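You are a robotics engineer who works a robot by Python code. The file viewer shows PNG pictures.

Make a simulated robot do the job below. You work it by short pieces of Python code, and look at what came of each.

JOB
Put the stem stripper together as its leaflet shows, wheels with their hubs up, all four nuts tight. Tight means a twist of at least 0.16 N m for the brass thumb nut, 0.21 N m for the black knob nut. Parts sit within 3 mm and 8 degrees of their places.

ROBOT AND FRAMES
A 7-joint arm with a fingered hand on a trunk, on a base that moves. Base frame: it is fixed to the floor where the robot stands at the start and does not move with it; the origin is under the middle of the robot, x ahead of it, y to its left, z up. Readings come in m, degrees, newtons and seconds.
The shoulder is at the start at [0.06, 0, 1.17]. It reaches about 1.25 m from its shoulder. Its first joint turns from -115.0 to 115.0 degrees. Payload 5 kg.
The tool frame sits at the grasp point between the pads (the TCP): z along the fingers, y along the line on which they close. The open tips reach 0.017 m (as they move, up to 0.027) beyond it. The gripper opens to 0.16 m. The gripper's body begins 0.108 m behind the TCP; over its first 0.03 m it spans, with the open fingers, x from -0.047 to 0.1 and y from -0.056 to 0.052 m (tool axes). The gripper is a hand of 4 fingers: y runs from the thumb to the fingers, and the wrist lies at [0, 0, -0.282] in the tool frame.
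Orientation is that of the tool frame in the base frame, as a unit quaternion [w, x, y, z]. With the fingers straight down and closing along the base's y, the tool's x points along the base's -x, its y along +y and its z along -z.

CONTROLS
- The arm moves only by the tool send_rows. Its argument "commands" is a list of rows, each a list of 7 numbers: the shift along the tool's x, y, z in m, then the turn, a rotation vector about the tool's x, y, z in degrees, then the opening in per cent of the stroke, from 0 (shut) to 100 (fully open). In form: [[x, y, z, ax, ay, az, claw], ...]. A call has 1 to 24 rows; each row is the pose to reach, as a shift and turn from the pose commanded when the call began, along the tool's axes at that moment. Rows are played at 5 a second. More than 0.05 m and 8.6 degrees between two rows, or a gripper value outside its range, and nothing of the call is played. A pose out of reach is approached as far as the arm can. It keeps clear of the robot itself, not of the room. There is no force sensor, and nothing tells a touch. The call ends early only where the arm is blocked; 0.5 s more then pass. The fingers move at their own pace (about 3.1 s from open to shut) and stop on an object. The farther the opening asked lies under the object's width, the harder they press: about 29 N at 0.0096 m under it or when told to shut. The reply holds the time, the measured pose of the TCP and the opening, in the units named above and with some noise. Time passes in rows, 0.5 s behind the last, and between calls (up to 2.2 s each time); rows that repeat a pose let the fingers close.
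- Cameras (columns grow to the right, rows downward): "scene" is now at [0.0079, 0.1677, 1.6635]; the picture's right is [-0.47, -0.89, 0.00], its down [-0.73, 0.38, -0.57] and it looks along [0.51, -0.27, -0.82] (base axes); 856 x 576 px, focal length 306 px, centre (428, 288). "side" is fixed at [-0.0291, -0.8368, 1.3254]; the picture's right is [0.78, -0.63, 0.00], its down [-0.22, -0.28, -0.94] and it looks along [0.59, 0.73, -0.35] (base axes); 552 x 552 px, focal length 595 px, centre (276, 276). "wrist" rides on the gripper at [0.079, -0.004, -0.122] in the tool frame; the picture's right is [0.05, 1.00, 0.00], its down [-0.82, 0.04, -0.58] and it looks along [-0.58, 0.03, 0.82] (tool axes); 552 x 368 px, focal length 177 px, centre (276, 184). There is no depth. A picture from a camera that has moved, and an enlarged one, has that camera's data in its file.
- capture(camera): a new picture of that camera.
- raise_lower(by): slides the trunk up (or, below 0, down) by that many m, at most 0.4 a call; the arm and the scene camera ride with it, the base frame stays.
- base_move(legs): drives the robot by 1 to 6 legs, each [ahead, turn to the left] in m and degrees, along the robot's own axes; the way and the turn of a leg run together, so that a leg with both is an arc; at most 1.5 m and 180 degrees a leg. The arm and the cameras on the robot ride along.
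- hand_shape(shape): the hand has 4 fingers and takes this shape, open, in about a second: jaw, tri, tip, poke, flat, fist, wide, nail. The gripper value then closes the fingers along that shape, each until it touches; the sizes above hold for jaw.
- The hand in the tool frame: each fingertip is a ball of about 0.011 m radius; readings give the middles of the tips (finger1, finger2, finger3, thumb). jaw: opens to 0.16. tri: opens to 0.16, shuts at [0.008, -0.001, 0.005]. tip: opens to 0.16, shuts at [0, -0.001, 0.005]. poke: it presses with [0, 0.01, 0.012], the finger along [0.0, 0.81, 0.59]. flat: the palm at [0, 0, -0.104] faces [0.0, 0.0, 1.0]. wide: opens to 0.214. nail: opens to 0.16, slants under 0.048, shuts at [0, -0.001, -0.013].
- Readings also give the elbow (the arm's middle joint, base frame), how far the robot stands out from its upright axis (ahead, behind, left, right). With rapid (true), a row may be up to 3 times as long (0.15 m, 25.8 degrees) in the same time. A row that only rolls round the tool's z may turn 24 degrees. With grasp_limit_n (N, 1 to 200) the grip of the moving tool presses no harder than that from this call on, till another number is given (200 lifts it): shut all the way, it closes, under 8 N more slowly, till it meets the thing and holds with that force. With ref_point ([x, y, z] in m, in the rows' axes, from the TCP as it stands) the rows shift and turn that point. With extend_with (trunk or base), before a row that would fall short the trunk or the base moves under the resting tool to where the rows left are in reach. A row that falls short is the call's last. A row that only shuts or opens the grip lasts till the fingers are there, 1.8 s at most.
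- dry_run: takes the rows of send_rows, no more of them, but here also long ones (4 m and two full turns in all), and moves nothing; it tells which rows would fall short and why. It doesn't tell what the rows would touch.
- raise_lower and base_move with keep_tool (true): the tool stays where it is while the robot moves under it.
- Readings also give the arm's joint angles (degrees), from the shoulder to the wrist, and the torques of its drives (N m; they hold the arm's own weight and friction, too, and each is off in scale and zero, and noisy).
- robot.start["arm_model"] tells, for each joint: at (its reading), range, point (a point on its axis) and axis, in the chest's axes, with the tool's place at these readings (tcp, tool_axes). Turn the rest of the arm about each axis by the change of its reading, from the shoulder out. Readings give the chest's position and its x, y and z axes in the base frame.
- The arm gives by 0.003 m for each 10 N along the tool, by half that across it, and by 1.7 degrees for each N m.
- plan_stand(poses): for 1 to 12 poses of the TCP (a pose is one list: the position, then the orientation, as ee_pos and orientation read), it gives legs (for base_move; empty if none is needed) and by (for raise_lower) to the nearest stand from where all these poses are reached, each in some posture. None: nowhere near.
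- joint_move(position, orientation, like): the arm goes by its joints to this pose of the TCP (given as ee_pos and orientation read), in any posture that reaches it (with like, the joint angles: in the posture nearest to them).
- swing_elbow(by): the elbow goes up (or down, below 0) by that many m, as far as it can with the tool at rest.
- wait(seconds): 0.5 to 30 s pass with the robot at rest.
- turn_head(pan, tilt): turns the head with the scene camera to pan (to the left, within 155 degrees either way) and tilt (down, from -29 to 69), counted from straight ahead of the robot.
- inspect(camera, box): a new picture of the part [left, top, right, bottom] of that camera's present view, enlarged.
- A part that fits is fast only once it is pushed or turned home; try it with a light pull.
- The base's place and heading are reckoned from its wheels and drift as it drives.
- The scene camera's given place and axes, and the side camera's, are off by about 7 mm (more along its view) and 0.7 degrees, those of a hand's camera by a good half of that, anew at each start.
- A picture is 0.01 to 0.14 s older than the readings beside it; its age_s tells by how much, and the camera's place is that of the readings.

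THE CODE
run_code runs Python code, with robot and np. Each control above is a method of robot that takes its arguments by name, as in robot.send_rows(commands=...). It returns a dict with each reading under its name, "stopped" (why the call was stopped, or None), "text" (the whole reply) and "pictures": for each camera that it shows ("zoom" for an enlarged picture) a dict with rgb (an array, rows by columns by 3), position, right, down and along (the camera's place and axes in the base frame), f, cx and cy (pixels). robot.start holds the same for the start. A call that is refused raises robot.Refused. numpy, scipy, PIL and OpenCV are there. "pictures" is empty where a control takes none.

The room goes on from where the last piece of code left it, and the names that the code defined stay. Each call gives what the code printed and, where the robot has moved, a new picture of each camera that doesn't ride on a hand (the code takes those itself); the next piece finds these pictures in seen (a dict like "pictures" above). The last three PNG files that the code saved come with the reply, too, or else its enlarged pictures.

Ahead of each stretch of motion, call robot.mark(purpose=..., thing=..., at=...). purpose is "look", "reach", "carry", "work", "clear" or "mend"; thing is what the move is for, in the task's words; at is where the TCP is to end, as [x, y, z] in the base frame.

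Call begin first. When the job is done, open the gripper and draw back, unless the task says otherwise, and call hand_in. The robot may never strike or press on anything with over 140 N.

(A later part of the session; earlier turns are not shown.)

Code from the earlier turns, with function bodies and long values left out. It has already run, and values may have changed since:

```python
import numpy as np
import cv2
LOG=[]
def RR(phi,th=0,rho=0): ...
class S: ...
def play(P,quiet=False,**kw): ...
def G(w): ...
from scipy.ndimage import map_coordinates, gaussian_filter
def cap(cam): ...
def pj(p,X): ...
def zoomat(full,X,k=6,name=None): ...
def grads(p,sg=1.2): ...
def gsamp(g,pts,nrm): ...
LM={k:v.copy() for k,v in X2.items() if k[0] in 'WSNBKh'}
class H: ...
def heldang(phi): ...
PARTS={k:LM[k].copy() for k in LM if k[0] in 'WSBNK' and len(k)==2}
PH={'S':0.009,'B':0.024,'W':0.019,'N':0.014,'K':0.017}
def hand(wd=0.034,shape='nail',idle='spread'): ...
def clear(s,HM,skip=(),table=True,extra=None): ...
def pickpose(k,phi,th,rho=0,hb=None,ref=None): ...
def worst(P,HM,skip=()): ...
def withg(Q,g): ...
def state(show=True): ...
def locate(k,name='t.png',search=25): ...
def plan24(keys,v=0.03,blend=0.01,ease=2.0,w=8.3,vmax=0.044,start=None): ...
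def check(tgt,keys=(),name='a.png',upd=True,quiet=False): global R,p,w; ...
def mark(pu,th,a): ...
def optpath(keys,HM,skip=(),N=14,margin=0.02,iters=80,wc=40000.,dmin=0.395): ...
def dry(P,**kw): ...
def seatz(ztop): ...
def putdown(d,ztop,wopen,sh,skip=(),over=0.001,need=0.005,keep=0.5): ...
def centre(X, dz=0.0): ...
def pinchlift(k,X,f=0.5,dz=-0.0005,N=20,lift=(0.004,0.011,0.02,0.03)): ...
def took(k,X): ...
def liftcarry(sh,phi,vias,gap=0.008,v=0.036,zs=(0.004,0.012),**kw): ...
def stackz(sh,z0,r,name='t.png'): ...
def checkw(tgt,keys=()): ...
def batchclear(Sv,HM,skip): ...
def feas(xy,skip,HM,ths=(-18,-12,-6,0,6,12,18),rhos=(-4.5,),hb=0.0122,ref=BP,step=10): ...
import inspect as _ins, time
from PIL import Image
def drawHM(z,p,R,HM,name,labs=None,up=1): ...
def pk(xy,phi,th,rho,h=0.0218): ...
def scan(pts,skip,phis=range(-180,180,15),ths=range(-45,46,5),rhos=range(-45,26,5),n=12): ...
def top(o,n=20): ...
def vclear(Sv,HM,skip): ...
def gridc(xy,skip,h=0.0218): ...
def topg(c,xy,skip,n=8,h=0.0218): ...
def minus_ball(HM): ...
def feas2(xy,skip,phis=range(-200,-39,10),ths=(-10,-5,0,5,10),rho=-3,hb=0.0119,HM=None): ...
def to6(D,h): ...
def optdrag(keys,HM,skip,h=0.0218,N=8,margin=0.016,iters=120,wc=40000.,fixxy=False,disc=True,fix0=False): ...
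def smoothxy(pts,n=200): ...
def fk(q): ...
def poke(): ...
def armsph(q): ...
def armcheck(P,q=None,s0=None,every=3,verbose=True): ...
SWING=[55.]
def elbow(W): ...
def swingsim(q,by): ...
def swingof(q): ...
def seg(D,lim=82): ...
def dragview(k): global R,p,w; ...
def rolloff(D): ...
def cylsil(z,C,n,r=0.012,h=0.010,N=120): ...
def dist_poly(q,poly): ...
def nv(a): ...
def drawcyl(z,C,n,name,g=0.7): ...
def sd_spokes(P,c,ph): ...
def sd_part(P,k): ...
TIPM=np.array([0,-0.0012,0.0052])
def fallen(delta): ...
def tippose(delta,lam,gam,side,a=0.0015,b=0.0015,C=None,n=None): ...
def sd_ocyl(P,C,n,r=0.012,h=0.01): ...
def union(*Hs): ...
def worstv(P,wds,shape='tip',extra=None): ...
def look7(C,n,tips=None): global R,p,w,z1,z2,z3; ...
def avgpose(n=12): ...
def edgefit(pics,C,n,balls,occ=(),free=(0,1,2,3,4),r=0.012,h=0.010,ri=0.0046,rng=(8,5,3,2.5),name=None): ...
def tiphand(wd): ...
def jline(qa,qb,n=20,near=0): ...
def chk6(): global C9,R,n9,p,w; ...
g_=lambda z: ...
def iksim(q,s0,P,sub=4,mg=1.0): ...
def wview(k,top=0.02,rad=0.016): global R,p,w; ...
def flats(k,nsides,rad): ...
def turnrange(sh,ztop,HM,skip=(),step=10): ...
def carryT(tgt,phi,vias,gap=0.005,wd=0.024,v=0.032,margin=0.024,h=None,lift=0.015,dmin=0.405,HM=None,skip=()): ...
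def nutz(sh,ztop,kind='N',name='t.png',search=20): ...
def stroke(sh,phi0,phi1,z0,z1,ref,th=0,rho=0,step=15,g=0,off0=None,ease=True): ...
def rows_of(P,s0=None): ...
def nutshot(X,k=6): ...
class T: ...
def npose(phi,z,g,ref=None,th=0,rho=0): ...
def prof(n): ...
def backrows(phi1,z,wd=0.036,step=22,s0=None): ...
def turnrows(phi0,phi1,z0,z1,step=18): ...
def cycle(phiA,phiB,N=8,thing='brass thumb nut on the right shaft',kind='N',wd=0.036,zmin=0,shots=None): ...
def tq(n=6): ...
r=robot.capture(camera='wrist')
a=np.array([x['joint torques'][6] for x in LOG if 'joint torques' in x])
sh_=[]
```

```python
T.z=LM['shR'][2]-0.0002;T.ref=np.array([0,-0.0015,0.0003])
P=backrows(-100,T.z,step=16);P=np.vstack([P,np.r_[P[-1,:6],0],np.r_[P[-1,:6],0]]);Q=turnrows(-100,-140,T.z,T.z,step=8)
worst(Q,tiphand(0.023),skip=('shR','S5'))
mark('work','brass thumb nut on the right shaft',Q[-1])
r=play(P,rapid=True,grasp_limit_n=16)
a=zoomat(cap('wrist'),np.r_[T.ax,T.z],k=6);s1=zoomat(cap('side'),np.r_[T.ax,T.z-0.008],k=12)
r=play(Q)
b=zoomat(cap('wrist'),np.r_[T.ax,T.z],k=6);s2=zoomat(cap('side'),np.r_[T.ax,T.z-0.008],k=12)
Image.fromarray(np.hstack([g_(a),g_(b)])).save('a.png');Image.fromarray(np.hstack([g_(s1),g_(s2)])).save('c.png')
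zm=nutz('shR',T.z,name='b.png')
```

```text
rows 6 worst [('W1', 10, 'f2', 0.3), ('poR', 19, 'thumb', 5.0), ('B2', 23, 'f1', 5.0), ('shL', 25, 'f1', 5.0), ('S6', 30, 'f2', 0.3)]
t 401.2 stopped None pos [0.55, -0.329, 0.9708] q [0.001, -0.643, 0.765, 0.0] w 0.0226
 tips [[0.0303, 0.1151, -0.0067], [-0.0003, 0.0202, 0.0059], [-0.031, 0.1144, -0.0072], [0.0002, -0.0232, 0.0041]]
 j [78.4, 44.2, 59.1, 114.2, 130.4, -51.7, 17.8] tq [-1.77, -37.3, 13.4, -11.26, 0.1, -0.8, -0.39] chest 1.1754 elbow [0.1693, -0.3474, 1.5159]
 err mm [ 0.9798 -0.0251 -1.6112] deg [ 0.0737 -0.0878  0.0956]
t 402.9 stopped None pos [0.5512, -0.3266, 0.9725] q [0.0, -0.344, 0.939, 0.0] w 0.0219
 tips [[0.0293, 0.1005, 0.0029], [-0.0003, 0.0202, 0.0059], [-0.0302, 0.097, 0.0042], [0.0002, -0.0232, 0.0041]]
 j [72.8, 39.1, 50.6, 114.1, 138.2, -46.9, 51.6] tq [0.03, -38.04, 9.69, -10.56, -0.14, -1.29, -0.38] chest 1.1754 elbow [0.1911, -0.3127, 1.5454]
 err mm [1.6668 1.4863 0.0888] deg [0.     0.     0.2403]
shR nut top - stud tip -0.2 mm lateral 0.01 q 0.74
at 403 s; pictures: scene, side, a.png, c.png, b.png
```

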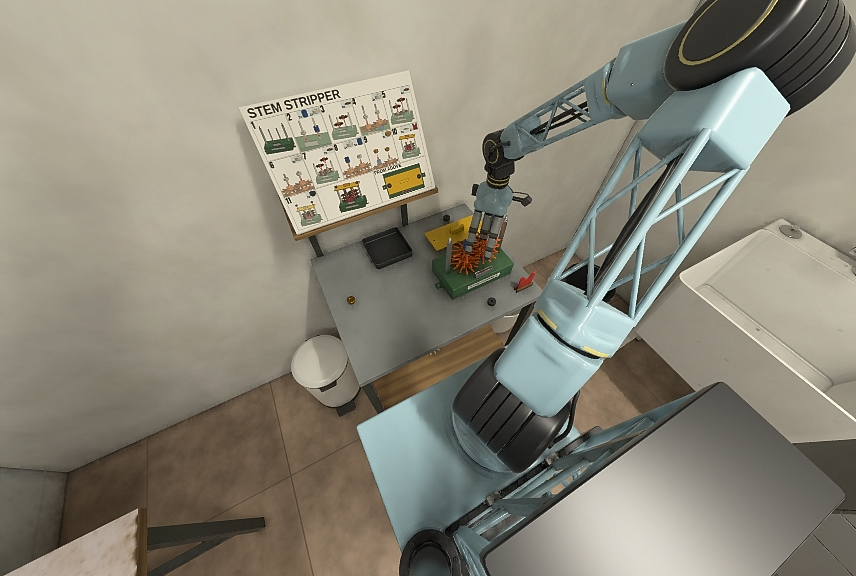

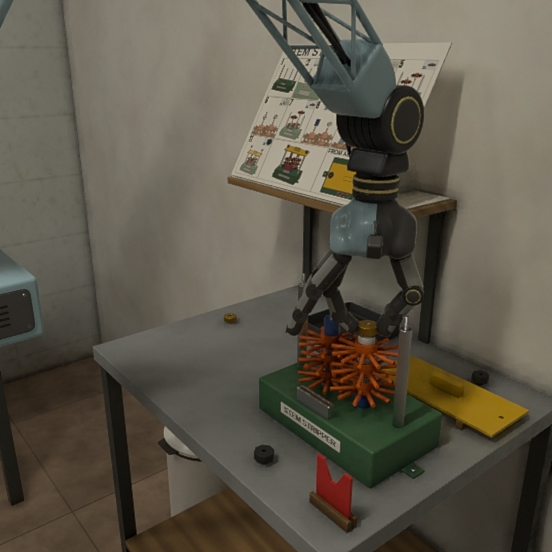

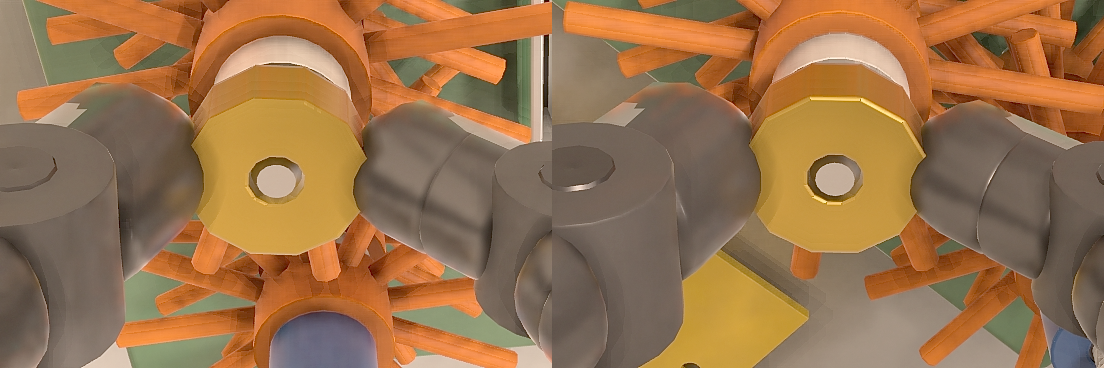

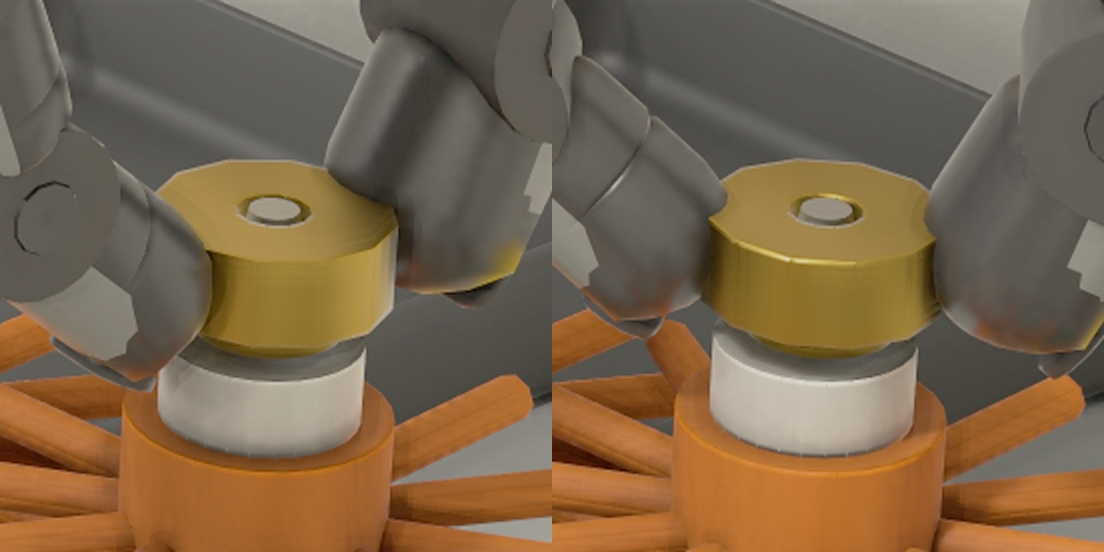

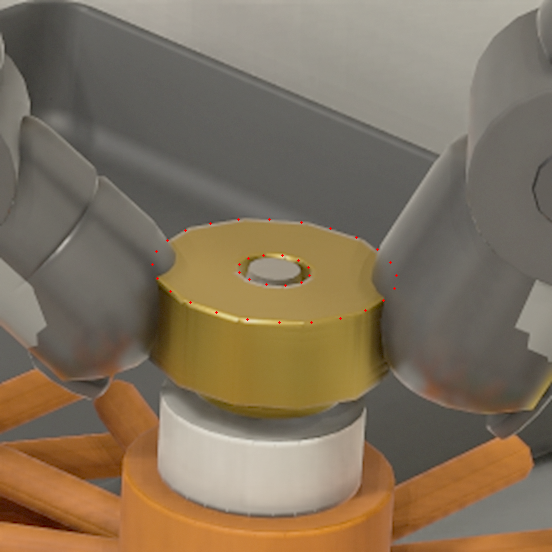

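```python
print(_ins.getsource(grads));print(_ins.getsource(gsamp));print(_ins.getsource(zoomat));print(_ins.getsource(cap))
A1=s1['rgb'].astype(float);A2=s2['rgb'].astype(float)
print(s1['cx'],s1['cy'],s2['cx'],s2['cy'],s1['f'])
cr=lambda A:cv2.resize((255*(A[150:290,190:360]/255)**0.6).astype('uint8'),None,fx=4,fy=4,interpolation=cv2.INTER_CUBIC)
Image.fromarray(np.hstack([cr(A1),cr(A2)])).save('a.png')
import matplotlib;matplotlib.use('Agg');import matplotlib.pyplot as plt
```

```text
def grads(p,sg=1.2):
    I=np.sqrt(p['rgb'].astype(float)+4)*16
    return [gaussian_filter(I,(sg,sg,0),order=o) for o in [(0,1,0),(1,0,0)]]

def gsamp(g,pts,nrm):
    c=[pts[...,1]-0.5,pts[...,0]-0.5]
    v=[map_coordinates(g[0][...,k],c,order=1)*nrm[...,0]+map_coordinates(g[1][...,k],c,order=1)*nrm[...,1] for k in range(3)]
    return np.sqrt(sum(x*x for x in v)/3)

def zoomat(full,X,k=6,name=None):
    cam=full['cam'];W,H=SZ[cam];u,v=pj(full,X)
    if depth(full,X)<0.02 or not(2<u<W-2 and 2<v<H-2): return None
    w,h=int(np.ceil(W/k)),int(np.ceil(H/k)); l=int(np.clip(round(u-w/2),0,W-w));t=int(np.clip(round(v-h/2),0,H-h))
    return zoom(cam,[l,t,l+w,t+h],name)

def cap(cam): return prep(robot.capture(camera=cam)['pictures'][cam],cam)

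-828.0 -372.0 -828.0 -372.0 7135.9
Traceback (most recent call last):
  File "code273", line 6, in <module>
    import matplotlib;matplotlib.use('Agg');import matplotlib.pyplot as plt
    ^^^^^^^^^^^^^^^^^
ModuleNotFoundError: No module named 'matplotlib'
at 403 s; pictures: a.png
```

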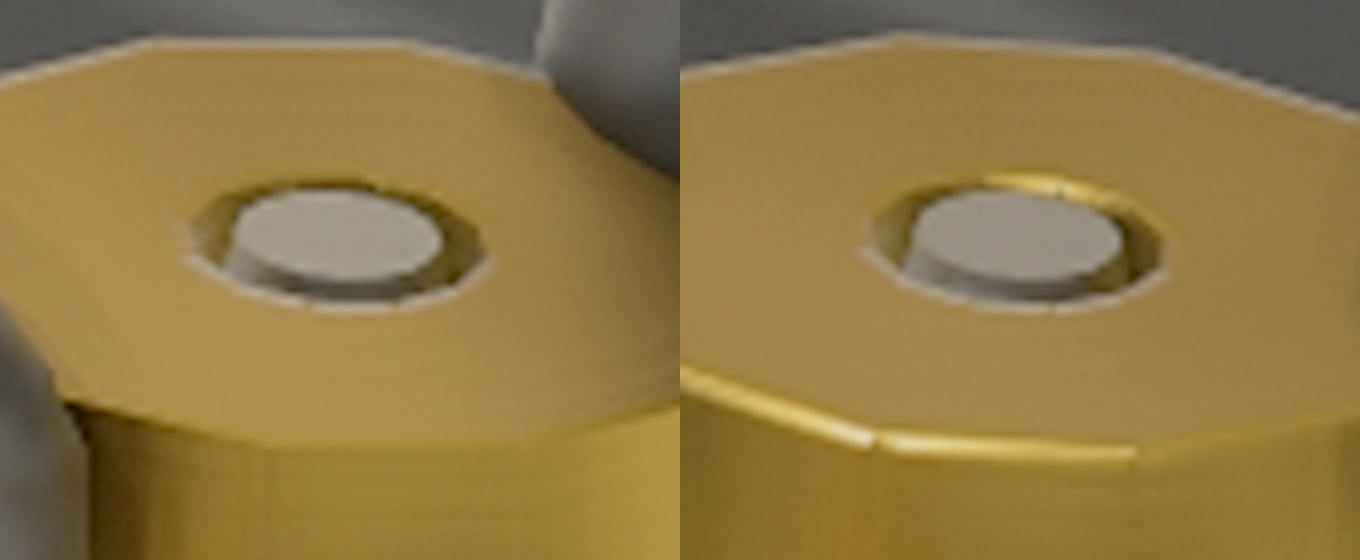

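```python
from scipy.optimize import least_squares
def polyz(z,ax,z0,ns=12,rad=0.014,xr=(205,325),a0=None,verbose=True):
    # back outline: brass against grey, sub-pixel per column
    I=z['rgb'].astype(float);c=pj(z,np.r_[ax,z0][None])[0];pts=[]
    for u in range(*xr):
        v0=int(c[1]-75);col=I[v0:v0+62,u];g=col[:,0]+col[:,1];gg=np.gradient(gaussian_filter(g,0.8));i=gg.argmax()
        if 2<i<len(gg)-3: wv=np.maximum(gg[i-2:i+3],0);pts.append((u+0.5,v0+0.5+(wv*np.arange(i-2,i+3)).sum()/wv.sum()))
    pts=np.array(pts)
    def res(x):
        t=np.radians(x[0]+np.arange(ns)*360/ns);V=pj(z,np.c_[ax[0]+rad*np.cos(t),ax[1]+rad*np.sin(t),np.full(ns,z0+x[1]*1e-3)])
        V=V[V[:,1]<V[:,1].mean()];V=V[V[:,0].argsort()];return np.interp(pts[:,0],V[:,0],V[:,1])-pts[:,1]
    best=min((least_squares(res,[a,0],loss='soft_l1',f_scale=0.3) for a in np.arange(0,360/ns,5)),key=lambda s:s.cost)
    if verbose: print('corner angle %.1f  z %.3f mm  rms %.2f'%(best.x[0]%(360/ns),(z0-LM['shR'][2])*1000+best.x[1],np.median(np.abs(best.fun))))
    return best.x
for s in(s1,s2): polyz(s,T.ax,T.z)
for i in range(2): polyz(zoomat(cap('side'),np.r_[T.ax,T.z-0.008],k=12),T.ax,T.z)
```

```text
corner angle 5.5  z 0.101 mm  rms 0.21
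corner angle 26.7  z 0.083 mm  rms 0.15
corner angle 26.7  z 0.083 mm  rms 0.13
corner angle 26.6  z 0.084 mm  rms 0.15
at 403 s; pictures: 1283_zoom.png, 1285_zoom.png
```

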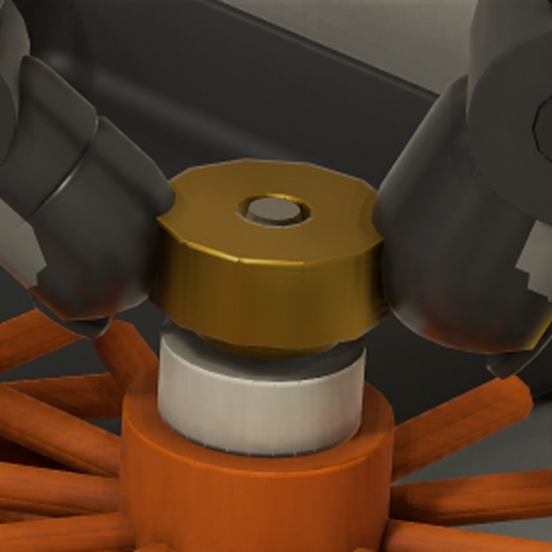

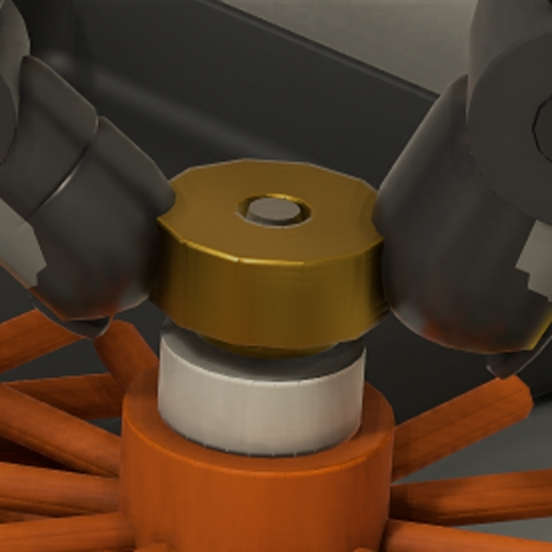

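```python
Q=np.array([npose(f,T.z,0) for f in(-144.5,-149)]);worst(np.vstack([Q,Q]),tiphand(0.023),skip=('shR','S5'))
mark('work','brass thumb nut on the right shaft',Q[-1])
r=play(Q)
polyz(zoomat(cap('side'),np.r_[T.ax,T.z-0.008],k=12),T.ax,T.z)
b2=zoomat(cap('wrist'),np.r_[T.ax,T.z],k=6);Image.fromarray(np.hstack([g_(b),g_(b2)])).save('a.png')
```

```text
rows 4 worst [('W1', 10, 'f2', 0.3), ('poR', 14, 'thumb', 1.0), ('B2', 14, 'f1', 1.0), ('shL', 16, 'f1', 1.0)]
t 403.7 stopped None pos [0.5507, -0.3285, 0.9711] q [0.0, -0.272, 0.962, 0.0] w 0.022
 tips [[0.0293, 0.1005, 0.0029], [-0.0003, 0.0202, 0.0059], [-0.0302, 0.097, 0.0042], [0.0002, -0.0232, 0.0041]]
 j [71.6, 38.1, 48.5, 114.2, 140.0, -46.0, 58.8] tq [-0.88, -36.5, 10.48, -10.53, 0.6, -0.83, -0.14] chest 1.1754 elbow [0.1928, -0.3023, 1.5499]
 err mm [ 0.9752 -0.5504 -1.3112] deg [0.     0.     0.5759]
corner angle 26.7  z 0.083 mm  rms 0.14
at 404 s; pictures: scene, side, a.png
```

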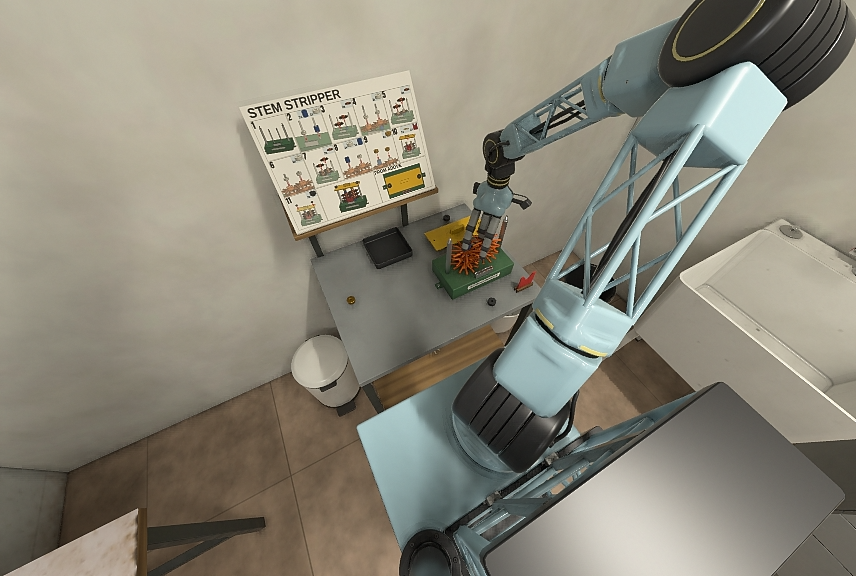

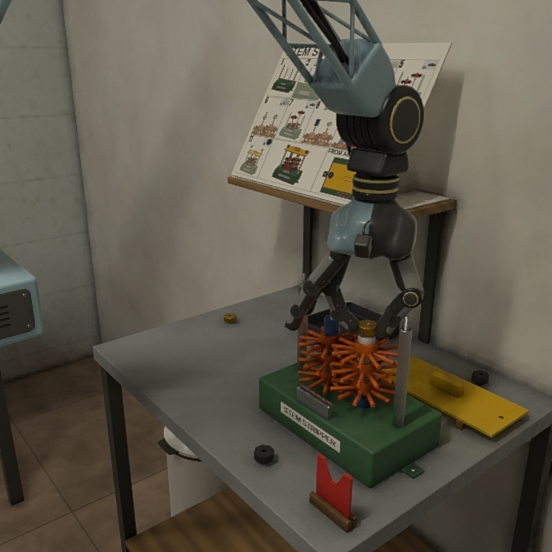

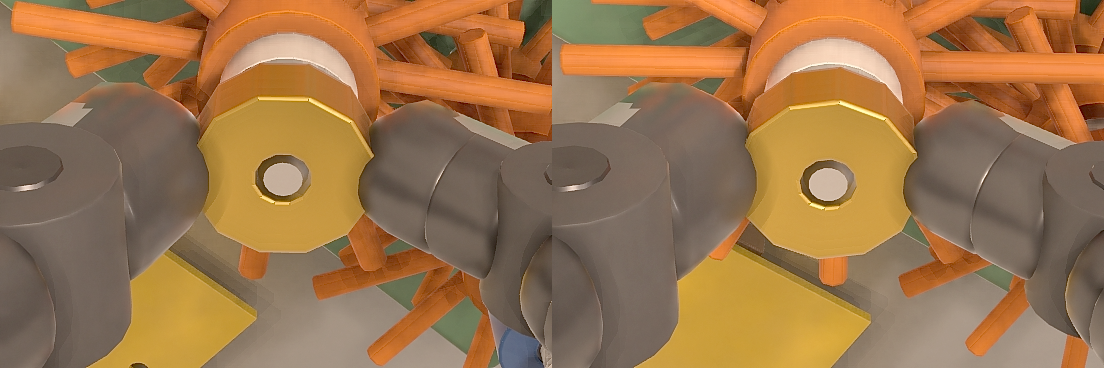

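```python
PARTS['N2']=np.r_[LM['shR'][:2],0.9721]
print(PH,TIPM,SWING)
for phi in(-68,-38,-8,22):
    for th in(0,-3,-5,-8):
        s=pickpose('N1',phi,th,-2.5,0.0128,TIPM);print(phi,th,[(round(float(c[0])*1000),c[1],str(c[2])) for c in clear(s,tiphand(0.038),skip=('N1',))[:3]])
T.ax=LM['shL'][:2].copy();T.ref=np.array([0,-0.0020,0.0022])
for HM in(tiphand(0.0245),hand(0.036,'tip')):
    print([(phi,)+(lambda c:(round(float(c[0])*1000),c[1],str(c[2])))(clear(npose(phi,0.972,0)[:6],HM,skip=('shL','B2'))[0]) for phi in range(-300,-9,10)])
```

```text
{'S': 0.01, 'B': 0.025, 'W': 0.02, 'N': 0.015, 'K': 0.018, 'F': 0.01} [ 0.     -0.0012  0.0052] [70]
-68 0 [(-14, 'shelf', 'wrist'), (-8, 'leaf', 'wrist'), (9, 'table', 'f1')]
-68 -3 [(-8, 'shelf', 'wrist'), (-2, 'leaf', 'wrist'), (8, 'table', 'f1')]
-68 -5 [(-4, 'shelf', 'wrist'), (2, 'leaf', 'wrist'), (7, 'table', 'f1')]
-68 -8 [(1, 'shelf', 'wrist'), (5, 'table', 'f1'), (8, 'leaf', 'wrist')]
-38 0 [(-10, 'shelf', 'wrist'), (-4, 'leaf', 'wrist'), (9, 'table', 'f1')]
-38 -3 [(2, 'shelf', 'wrist'), (8, 'table', 'f1'), (8, 'leaf', 'wrist')]
-38 -5 [(7, 'table', 'f1'), (9, 'shelf', 'wrist'), (16, 'leaf', 'wrist')]
-38 -8 [(5, 'table', 'f1'), (21, 'shelf', 'wrist'), (28, 'leaf', 'wrist')]
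-8 0 [(-5, 'shelf', 'wrist'), (1, 'leaf', 'wrist'), (9, 'table', 'f1')]
-8 -3 [(8, 'table', 'f1'), (10, 'shelf', 'wrist'), (16, 'leaf', 'wrist')]
-8 -5 [(7, 'table', 'f1'), (20, 'shelf', 'wrist'), (26, 'leaf', 'wrist')]
-8 -8 [(5, 'table', 'f1'), (35, 'shelf', 'wrist'), (41, 'leaf', 'wrist')]
22 0 [(1, 'shelf', 'wrist'), (7, 'leaf', 'wrist'), (9, 'table', 'f1')]
22 -3 [(8, 'table', 'f1'), (15, 'shelf', 'wrist'), (21, 'leaf', 'wrist')]
22 -5 [(7, 'table', 'f1'), (21, 'tray', 'f1'), (24, 'shelf', 'wrist')]
22 -8 [(5, 'table', 'f1'), (22, 'tray', 'f1'), (38, 'shelf', 'wrist')]
[(-300, 24, 'W1', 'f2'), (-290, 26, 'W1', 'f2'), (-280, 27, 'W6', 'f2'), (-270, 27, 'W6', 'f2'), (-260, 27, 'W6', 'f2'), (-250, 26, 'W1', 'thumb'), (-240, 25, 'W1', 'thumb'), (-230, 23, 'W1', 'thumb'), (-220, 14, 'poL', 'f1'), (-210, 6, 'poL', 'f1'), (-200, 3, 'poL', 'f1'), (-190, 9, 'poL', 'f1'), (-180, 7, 'poL', 'f2'), (-170, 8, 'poL', 'f1'), (-160, 3, 'poL', 'f1'), (-150, 6, 'poL', 'f1'), (-140, 15, 'poL', 'f1'), (-130, 24, 'W1', 'thumb'), (-120, 25, 'W1', 'thumb'), (-110, 26, 'W1', 'thumb'), (-100, 27, 'W6', 'f2'), (-90, 27, 'W6', 'f2'), (-80, 27, 'W6', 'f2'), (-70, 26, 'W1', 'f2'), (-60, 24, 'W1', 'f2'), (-50, 23, 'W1', 'f2'), (-40, 16, 'N2', 'f1'), (-30, 6, 'N2', 'f1'), (-20, -2, 'poR', 'f1'), (-10, -7, 'poR', 'f1')]
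[(-300, 24, 'W1', 'f2'), (-290, 26, 'W1', 'f2'), (-280, 28, 'W6', 'f2'), (-270, 28, 'W6', 'f2'), (-260, 28, 'W6', 'f2'), (-250, 26, 'W1', 'thumb'), (-240, 24, 'W1', 'thumb'), (-230, 23, 'W1', 'thumb'), (-220, 20, 'poL', 'f2'), (-210, 12, 'poL', 'f2'), (-200, 6, 'poL', 'f2'), (-190, 5, 'poL', 'f2'), (-180, 4, 'poL', 'f2'), (-170, 5, 'poL', 'f2'), (-160, 7, 'poL', 'f2'), (-150, 13, 'poL', 'f2'), (-140, 21, 'poL', 'f2'), (-130, 23, 'W1', 'thumb'), (-120, 24, 'W1', 'thumb'), (-110, 26, 'W1', 'thumb'), (-100, 28, 'W6', 'f2'), (-90, 28, 'W6', 'f2'), (-80, 28, 'W6', 'f2'), (-70, 26, 'W1', 'f2'), (-60, 24, 'W1', 'f2'), (-50, 22, 'W1', 'f2'), (-40, 18, 'poL', 'thumb'), (-30, 11, 'poL', 'thumb'), (-20, -2, 'poR', 'f1'), (-10, -7, 'poR', 'f1')]
at 404 s; pictures: none, as the robot has not moved
```

```python
S.ep=np.zeros(3);S.eR=np.eye(3);H.kind=None
goal=pickpose('N1',-8,-4,-2.5,0.0128,TIPM);pre=goal+[-0.002,0,0.028,0,0,0]
HM=hand(0.038,'tip');s0=S.s.copy()
Q=optpath([s0+[0,0,0.025,4,0,0],[0.535,-0.27,1.06,-115,0,0],[0.53,-0.08,1.02,-60,-2,-1],[0.58,0.09,0.90,-20,-4,-2],pre+[-0.003,0,0.015,0,0,0]],HM,margin=0.028,N=14,iters=150,dmin=0.405)
P=plan24(withg(np.vstack([Q,pre]),G(0.038)),v=0.034,blend=0.01,ease=2.0,start=np.r_[s0,G(0.038)])
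P=np.vstack([np.r_[s0,G(0.038)],P]);worst(P,HM,skip=());qq=armcheck(P);print(P.round(3))
```

```text
rows 21 worst [('N2', 4, 'thumb', 0.0), ('S5', 9, 'thumb', 0.0), ('poR', 11, 'thumb', 0.0), ('W1', 14, 'f2', 0.0), ('shR', 14, 'thumb', 0.3)]
 arm: [('shelf', 43, 20), ('leaf', 48, 20), ('poR', 230, 0), ('spL', 236, 20)] end q [ 28.  61.  57. 117. 101. -52.  -6.] elbow [ 0.47 -0.18  1.4 ] limit margin [ 37.  50.  80.  19.  23.  63. 113.] min|j6| 46 max step 6
[[   0.55    -0.328    0.972 -149.       0.       0.      23.75 ]
 [   0.55    -0.328    0.981 -147.641    0.       0.      23.75 ]
 [   0.55    -0.319    1.003 -142.605   -0.095    0.069   23.75 ]
 [   0.55    -0.291    1.02  -134.513   -0.416    0.252   23.75 ]
 [   0.549   -0.261    1.032 -126.309   -0.742    0.298   23.75 ]
 [   0.549   -0.231    1.04  -118.104   -1.068    0.292   23.75 ]
 [   0.55    -0.201    1.043 -109.9     -1.392    0.323   23.75 ]
 [   0.552   -0.171    1.038 -101.697   -1.715    0.396   23.75 ]
 [   0.555   -0.142    1.025  -93.495   -2.038    0.47    23.75 ]
 [   0.559   -0.114    1.009  -85.305   -2.358    0.531   23.75 ]
 [   0.562   -0.086    0.99   -77.309   -2.664    0.572   23.75 ]
 [   0.566   -0.059    0.97   -69.473   -2.954    0.588   23.75 ]
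 [   0.57    -0.033    0.949  -61.671   -3.226    0.561   23.75 ]
 [   0.575   -0.006    0.929  -53.809   -3.475    0.47    23.75 ]
 [   0.581    0.02     0.909  -45.814   -3.694    0.292   23.75 ]
 [   0.589    0.047    0.891  -37.601   -3.851   -0.066   23.75 ]
 [   0.599    0.073    0.876  -29.372   -3.934   -0.626   23.75 ]
 [   0.61     0.099    0.862  -21.142   -3.974   -1.308   23.75 ]
 [   0.622    0.124    0.85   -12.912   -3.993   -2.048   23.75 ]
 [   0.631    0.139    0.835   -8.004   -4.      -2.5     23.75 ]
 [   0.633    0.139    0.827   -8.      -4.      -2.5     23.75 ]]
at 404 s; pictures: none, as the robot has not moved
```

```python
mark('reach','second brass thumb nut',goal)
r=play(P,grasp_limit_n=10)
w,p,R=state();X=locate('N1',name='a.png')
polyz(zoomat(cap('side'),np.r_[LM['shR'][:2],0.9721-0.008],k=12),LM['shR'],0.9721)
Image.fromarray(g_(zoomat(w,PARTS['N1'],k=2.5))).save('b.png')
```

```text
t 409.4 stopped None pos [0.6334, 0.1381, 0.8264] q [0.025, 0.997, -0.069, 0.034] w 0.0374
 tips [[0.0294, 0.1234, -0.0142], [-0.0003, 0.0302, 0.0062], [-0.0308, 0.1254, -0.0148], [-0.0005, -0.032, 0.0051]]
 j [27.7, 60.9, 56.2, 116.4, 101.1, -51.4, -4.9] tq [-1.38, -42.53, 16.51, -6.68, -0.12, -0.32, -0.42] chest 1.1762 elbow [0.4726, -0.1762, 1.3999]
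 err mm [ 0.6353 -0.7777 -0.7346] deg [-0.1038 -0.0697  0.1679]
cmd [ 0.6328  0.1389  0.8271 -8.     -4.     -2.5   ] read-cmd mm [ 0.1  1.  -0.3] deg [-0.11 -0.02 -0.03]
N1 [0.6351 0.1394 0.7961] moved mm [-0.2 -0.4  0. ] q 0.66 scale [1.0816 0.9816]
Traceback (most recent call last):
  File "code278", line 4, in <module>
    polyz(zoomat(cap('side'),np.r_[LM['shR'][:2],0.9721-0.008],k=12),LM['shR'],0.9721)
    ~~~~~^^^^^^^^^^^^^^^^^^^^^^^^^^^^^^^^^^^^^^^^^^^^^^^^^^^^^^^^^^^^^^^^^^^^^^^^^^^^^
  File "code274", line 4, in polyz
    I=z['rgb'].astype(float);c=pj(z,np.r_[ax,z0][None])[0];pts=[]
                               ~~^^^^^^^^^^^^^^^^^^^^^^
  File "code17", line 20, in pj
    o,R=cpose(p); q=(np.asarray(X,float)-o)@R; return np.stack([p['cx']+p['f']*q[...,0]/q[...,2],p['cy']+p['f']*q[...,1]/q[...,2]],-1)
                     ~~~~~~~~~~~~~~~~~~~^~
ValueError: operands could not be broadcast together with shapes (1,4) (3,)
at 409 s; pictures: scene, side, a.png
```

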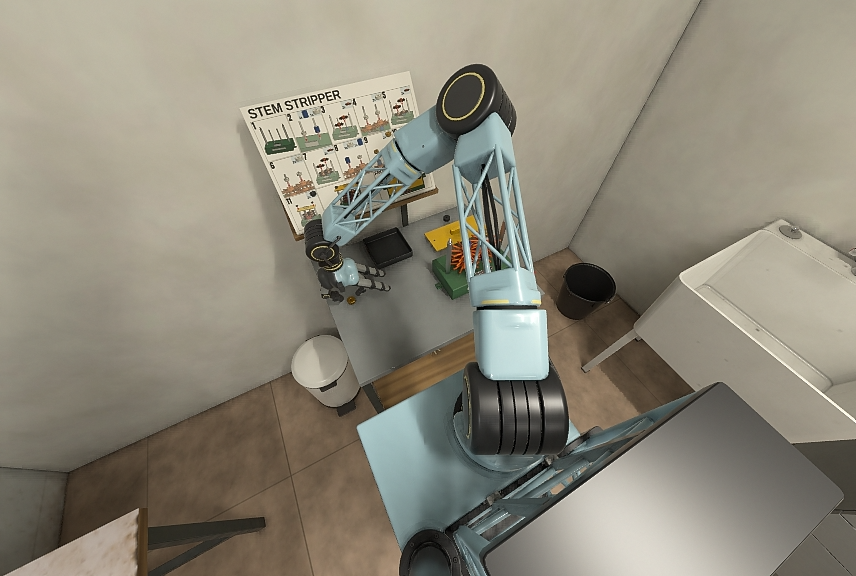

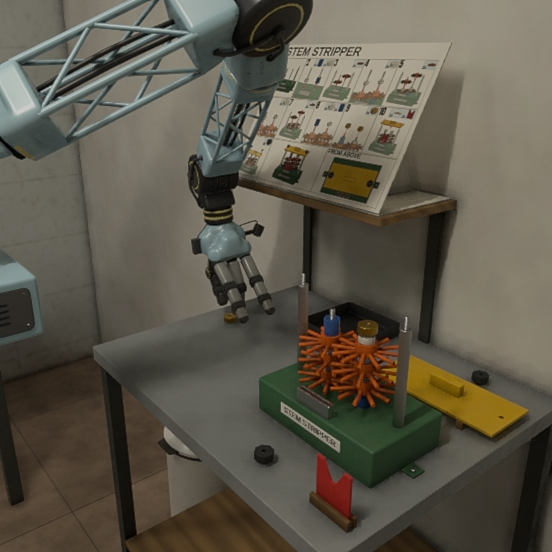

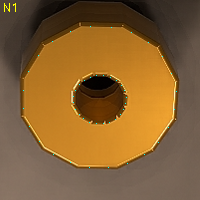

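```python
polyz(zoomat(cap('side'),np.r_[LM['shR'][:2],0.9721-0.008],k=12),LM['shR'][:2],0.9721)
PARTS['N1']=np.array([0.6352,0.1395,0.7961])
goal=pickpose('N1',-8,-4,-2.5,0.0128,TIPM);goal[:3]-=0.5*S.ep*[1,1,0]
P=np.array([np.r_[goal+[-0.07*z,0,z,0,0,0],G(0.038)] for z in(0.02,0.009,0.003,0.0)]+[np.r_[goal,0]]*3)
mark('reach','second brass thumb nut',goal)
r=play(P,grasp_limit_n=10)
w,p,R=state();Image.fromarray(g_(zoomat(w,PARTS['N1'],k=5))).save('b.png')
X=locate('N1',name='a.png')
```

```text
corner angle 26.8  z 0.084 mm  rms 0.15
t 412.4 stopped None pos [0.6351, 0.1387, 0.8006] q [0.022, 0.997, -0.072, 0.036] w 0.0227
 tips [[0.0301, 0.1033, 0.0021], [-0.0002, 0.0206, 0.0062], [-0.0298, 0.103, 0.0002], [0.0001, -0.0238, 0.004]]
 j [27.0, 63.2, 54.6, 115.7, 98.3, -50.5, -3.4] tq [-1.31, -41.77, 14.36, -6.09, -0.01, -0.73, -0.41] chest 1.1755 elbow [0.4833, -0.1754, 1.3795]
 err mm [0.4337 0.3519 1.4654] deg [ 0.234  -0.3305 -0.1576]
cmd [ 0.6347  0.1383  0.7991 -8.     -4.     -2.5   ] read-cmd mm [0.5 1.1 2. ] deg [ 0.09 -0.14 -0.18]
N1 [0.6356 0.139  0.7961] moved mm [ 0.4 -0.5  0. ] q 0.58 scale [1.0947 0.9753]
at 412 s; pictures: scene, side, b.png, a.png
```

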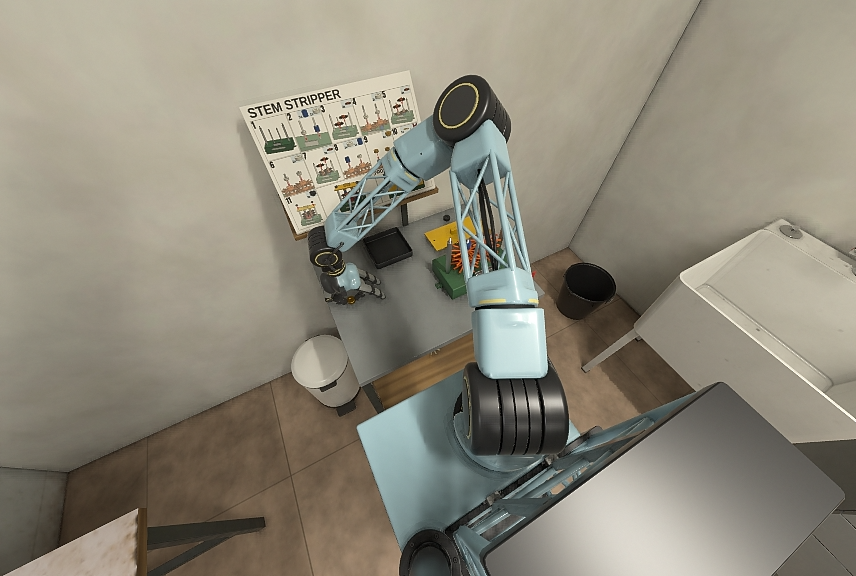

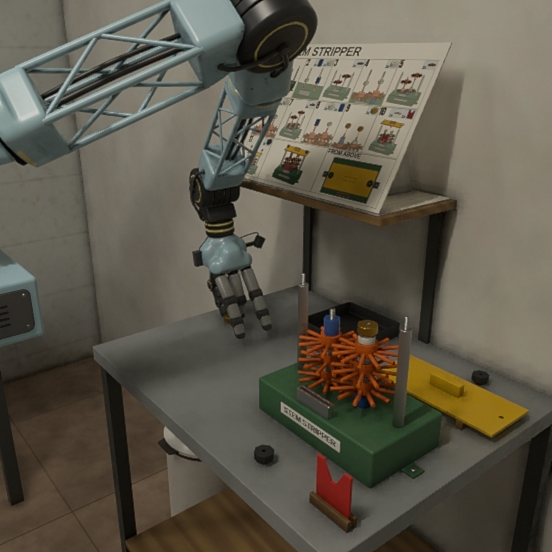

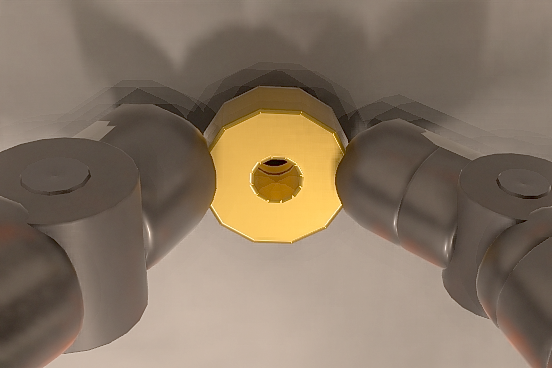

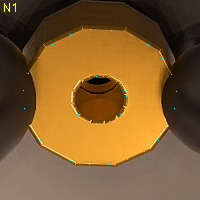

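```python
took('N1',X);print(H.p,H.n,heldang(-100))
goal,P=carryT(LM['shL'],-100,[[0.60,0.11,0.87,-15,-4,-2.5],[0.545,-0.06,1.0,-60,-4,-2.5],[0.54,-0.19,1.06,-90,-4,-2.5]],gap=0.005)
print(P.round(3))
T.ax=LM['shL'][:2].copy();T.ref=np.array([0,-0.0020,0.0022])
for pe in(-260,-278):
    Q1=turnrows(-100,pe,0.977,0.977);B=backrows(-38,0.977,s0=Q1[-1]);Q2=turnrows(-38,pe,0.977,0.977)
    qq=armcheck(np.vstack([P,Q1]+[B,Q2]*6));n0=len(P)+len(Q1);print(qq[n0-1].round(0),qq[n0+len(B)-1].round(0))
```

```text
[ 0.0003 -0.0003  0.0041] [ 0.072   0.0416 -0.9965] [-4.1282 -2.3875]
rows 17 worst [('table', 7, 'part', 0.0), ('shelf', 15, 'wrist', 0.0), ('leaf', 21, 'wrist', 0.0), ('poL', 22, 'f2', 13.3), ('shL', 28, 'part', 16.0)]
 arm: [('shelf', 33, 0), ('leaf', 38, 0), ('spL', 230, 0), ('poL', 236, 0)] end q [ 72.  39.  60. 118. 132. -53.  26.] elbow [ 0.2  -0.3   1.56] limit margin [ 39.  54.  79.  19.  30.  57. 146.] min|j6| 46 max step 5
[[   0.635    0.138    0.806   -8.      -4.      -2.5      0.   ]
 [   0.63     0.127    0.822  -10.936   -4.421   -2.143    0.   ]
 [   0.619    0.103    0.839  -17.041   -5.28    -1.418    0.   ]
 [   0.609    0.079    0.857  -23.163   -6.092   -0.737    0.   ]
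 [   0.6      0.055    0.875  -29.223   -6.824   -0.136    0.   ]
 [   0.593    0.03     0.893  -35.149   -7.407    0.314    0.   ]
 [   0.588    0.006    0.913  -40.801   -7.726    0.5      0.   ]
 [   0.586   -0.017    0.933  -46.188   -7.807    0.455    0.   ]
 [   0.586   -0.041    0.954  -51.419   -7.731    0.264    0.   ]
 [   0.586   -0.065    0.974  -56.589   -7.552   -0.022    0.   ]
 [   0.587   -0.089    0.994  -61.788   -7.297   -0.374    0.   ]
 [   0.588   -0.114    1.013  -67.119   -6.973   -0.776    0.   ]
 [   0.588   -0.14     1.03   -72.734   -6.579   -1.212    0.   ]
 [   0.586   -0.169    1.044  -78.835   -6.108   -1.642    0.   ]
 [   0.581   -0.199    1.047  -85.52    -5.54    -1.984    0.   ]
 [   0.569   -0.227    1.037  -92.067   -4.926   -2.185    0.   ]
 [   0.555   -0.25     1.022  -98.137   -4.318   -2.34     0.   ]
 [   0.551   -0.257    1.003 -100.      -4.128   -2.388    0.   ]
 [   0.551   -0.257    0.999 -100.      -4.128   -2.388    0.   ]
 [   0.551   -0.257    0.997 -100.      -4.128   -2.388    0.   ]
 [   0.551   -0.257    0.996 -100.      -4.128   -2.388    0.   ]]
 arm: [('shelf', 33, 0), ('leaf', 38, 0), ('spL', 230, 0), ('poL', 235, 178)] end q [ 49.  27.  25. 119. 162. -37. 159.] elbow [ 0.25 -0.18  1.6 ] limit margin [30. 45. 74. 19.  1. 55. 13.] min|j6| 37 max step 18
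[ 47.  27.  24. 119. 163. -37. 158.] [ 81.  51.  72. 119. 121. -59. -29.]
 arm: [('shelf', 33, 0), ('leaf', 38, 0), ('spL', 230, 0), ('poL', 235, 128)] end q [ 54.  28.  26. 118. 162. -38. 171.] elbow [ 0.23 -0.21  1.6 ] limit margin [30. 45. 72. 19.  1. 53.  1.] min|j6| 37 max step 20
[ 53.  27.  24. 118. 163. -37. 169.] [ 82.  53.  75. 119. 118. -61. -27.]
at 412 s; pictures: none, as the robot has not moved
```

```python
mark('carry','second brass thumb nut',goal)
r=play(P)
d,n=check(LM['shL'],['poL','poR','hL','hR','K1','K2'])
```

```text
t 416.9 stopped None pos [0.5515, -0.256, 0.9974] q [-0.041, -0.642, 0.765, -0.007] w 0.022
 tips [[0.0296, 0.0942, 0.0049], [-0.0002, 0.0206, 0.0062], [-0.0299, 0.0946, 0.0046], [0.0001, -0.0238, 0.004]]
 j [71.2, 38.1, 58.8, 118.3, 132.1, -53.0, 26.0] tq [-2.23, -34.95, 12.16, -11.77, -0.07, -0.37, -0.38] chest 1.1752 elbow [0.2032, -0.296, 1.5561]
 err mm [0.546  0.6015 1.0412] deg [0.0158 0.0217 0.0927]
cmd [   0.551    -0.2566    0.9964 -100.       -4.1282   -2.3875] read-cmd mm [1.1 0.9 1.5] deg [-0.01 -0.13  0.09]
pose fix mm [-0.45  0.66  0.27] deg [ 0.02  0.   -0.01] res [ 0.6  0.2 -4.4 -2.1  0.1  0.4  0.4  0.6] ['poL', 'hL', 'K1', 'K2']
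top [ 0.5511 -0.2562  0.9929] miss [0.02 0.02] in tool [ 0.0004 -0.0003  0.0045] tilt [-0.1  0. ] sc [0.0092 0.0138] inl 0.89
bottom - target mm [0.07 1.   5.6 ]
at 417 s; pictures: scene, side, a.png
```

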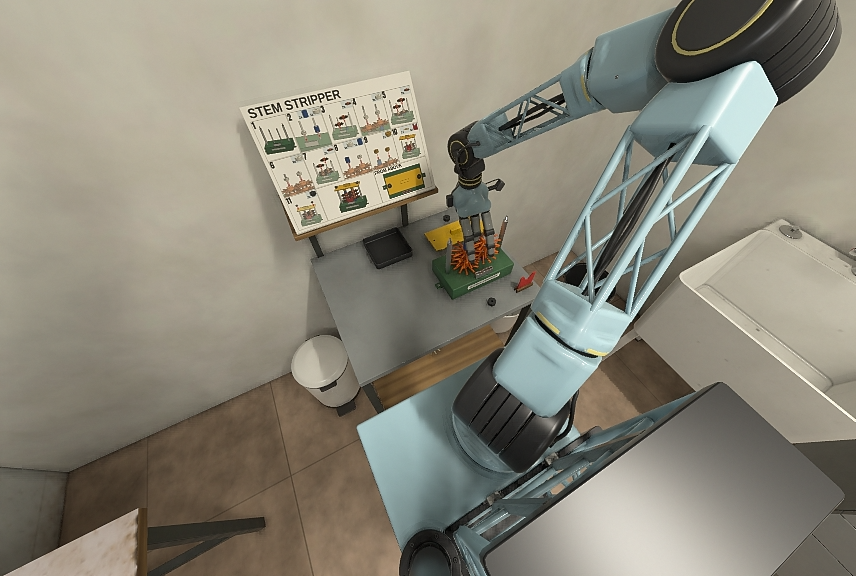

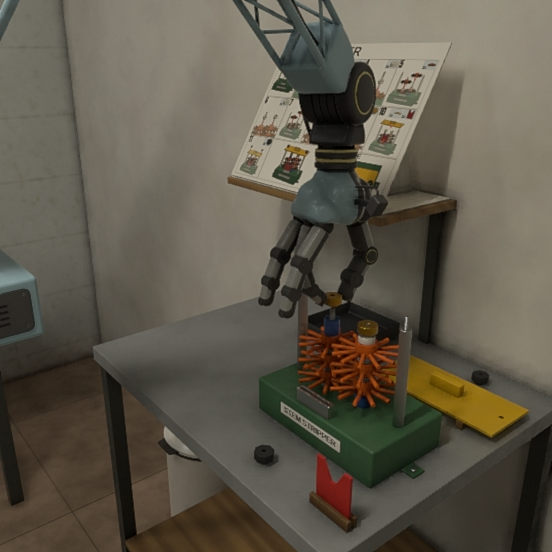

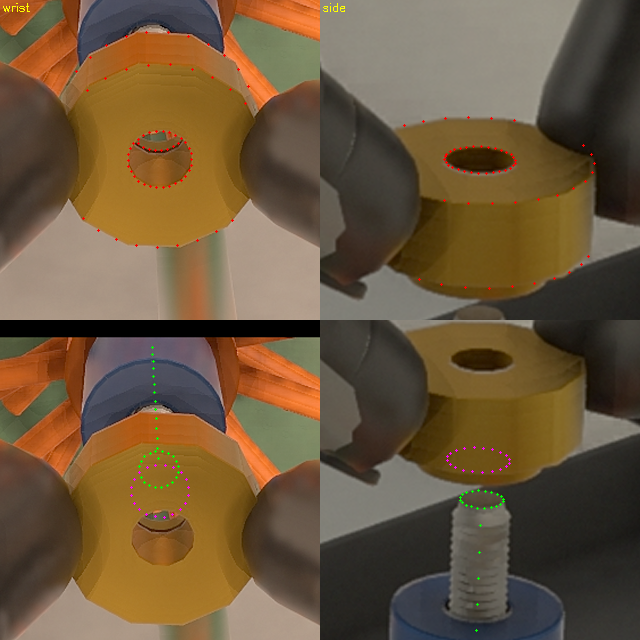

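```python
s0=np.r_[S.s,0];s0[:2]-=[0.0001,0.0008]
P=np.array([s0-[0,0,z,0,0,0,0] for z in(0.001,0.004,0.007,0.0105,0.013,0.0142)])
mark('carry','second brass thumb nut',P[-1])
r=play(P)
z1=nutz('shL',0.979,name='b.png');d,n=check(LM['shL'],[],upd=False)
```

```text
t 419.1 stopped None pos [0.5512, -0.259, 0.9814] q [-0.041, -0.642, 0.765, -0.007] w 0.0219
 tips [[0.0296, 0.0942, 0.0049], [-0.0002, 0.0206, 0.0062], [-0.0299, 0.0946, 0.0046], [0.0001, -0.0238, 0.004]]
 j [70.2, 39.2, 57.3, 118.5, 130.6, -51.8, 27.0] tq [-1.17, -36.13, 12.57, -12.2, -0.16, -0.39, -0.46] chest 1.1752 elbow [0.2046, -0.3003, 1.5456]
 err mm [ 0.346  -1.5985 -0.7588] deg [0.0158 0.0217 0.0927]
shL nut top - stud tip 4.8 mm lateral 0.04 q 0.86
cmd [   0.5509   -0.2574    0.9822 -100.       -4.1282   -2.3875] read-cmd mm [1.  0.2 0.4] deg [0.06 0.   0.16]
top [ 0.5511 -0.2574  0.9771] miss [0.11 0.11] in tool [-0.0002  0.      0.0053] tilt [-0.2  0.4] sc [0.0116 0.0141] inl 0.90
bottom - target mm [ -0.01  -0.21 -10.22]
at 419 s; pictures: scene, side, b.png, a.png
```

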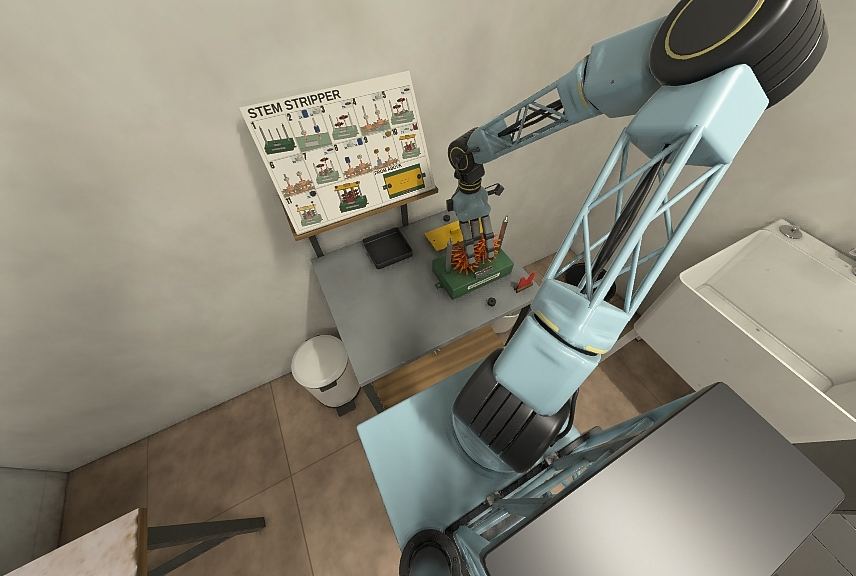

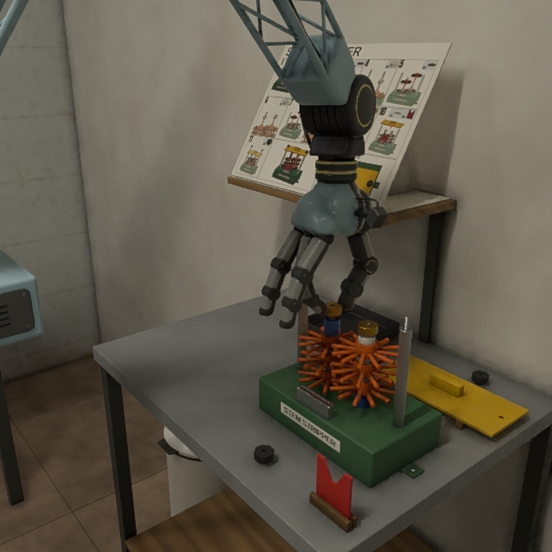

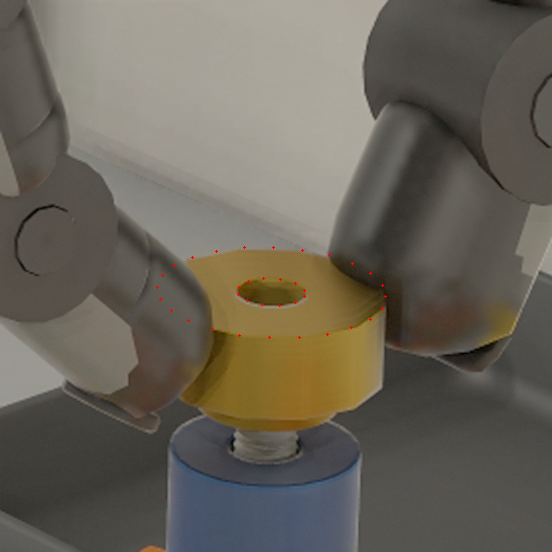

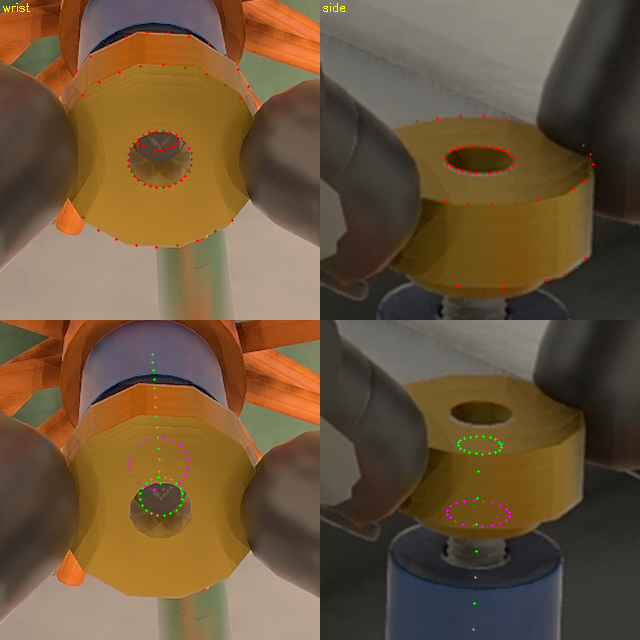

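```python
T.ax=LM['shL'][:2].copy();T.z=z1
ref=RR(*S.s[3:6]).T@(np.r_[T.ax,T.z]-S.s[:3]);print(ref)
n=int(np.ceil(166/18+1));Q=np.array([npose(-100-166*a,T.z-0.0012*a,0,ref+[0,-0.001*min(1,3*a),0],S.s[4],S.s[5]) for a in prof(n)])
worst(Q,tiphand(0.022),skip=('shL','B2'));armcheck(Q);print(robot.dry_run(commands=rows_of(Q))['text'])
mark('work','brass thumb nut on the left shaft',Q[-1])
r=play(Q,rapid=True);print(r["joints allow a turn about the tool's z of"])
z1=nutz('shL',T.z-0.0006,name='b.png')
Image.fromarray(g_(zoomat(cap('wrist'),np.r_[T.ax,z1],k=5))).save('a.png')
```

```text
[-0.0005 -0.0003  0.005 ]
rows 11 worst [('poL', 5, 'f1', 3.0), ('N2', 20, 'thumb', 4.3), ('shR', 28, 'thumb', 5.3), ('W1', 29, 'thumb', 5.7), ('W6', 33, 'thumb', 10.0)]
 arm: [('leaf', 177, 2), ('shelf', 196, 2), ('poL', 233, 0), ('poR', 253, 8)] end q [ 57.  29.  32. 119. 163. -37. 162.] elbow [ 0.23 -0.22  1.6 ] limit margin [43. 47. 91. 28.  1. 64. 10.] min|j6| 37 max step 16
every row is in reach
fingertips at the last pose, as now bent (base frame): [[0.645, -0.221, 0.982], [0.573, -0.255, 0.975], [0.649, -0.28, 0.977], [0.528, -0.259, 0.975]]
t 421.6 stopped None pos [0.5515, -0.2585, 0.9812] q [-0.011, 0.683, 0.73, 0.037] w 0.0214
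 tips [[0.0296, 0.0942, 0.0049], [-0.0002, 0.0206, 0.0062], [-0.0299, 0.0946, 0.0046], [0.0001, -0.0238, 0.004]]
 j [55.9, 28.5, 31.4, 118.9, 163.6, -37.5, 161.6] tq [-2.21, -34.72, 7.44, -12.48, 0.25, 0.11, -0.57] chest 1.1748 elbow [0.2292, -0.2099, 1.5978]
 err mm [-0.5836 -1.5147  0.1997] deg [-0.3222  0.1276 -0.1049]
[10.0, -360.0]
shL nut top - stud tip 4.3 mm lateral 0.05 q 0.75
at 422 s; pictures: scene, side, b.png, a.png
```

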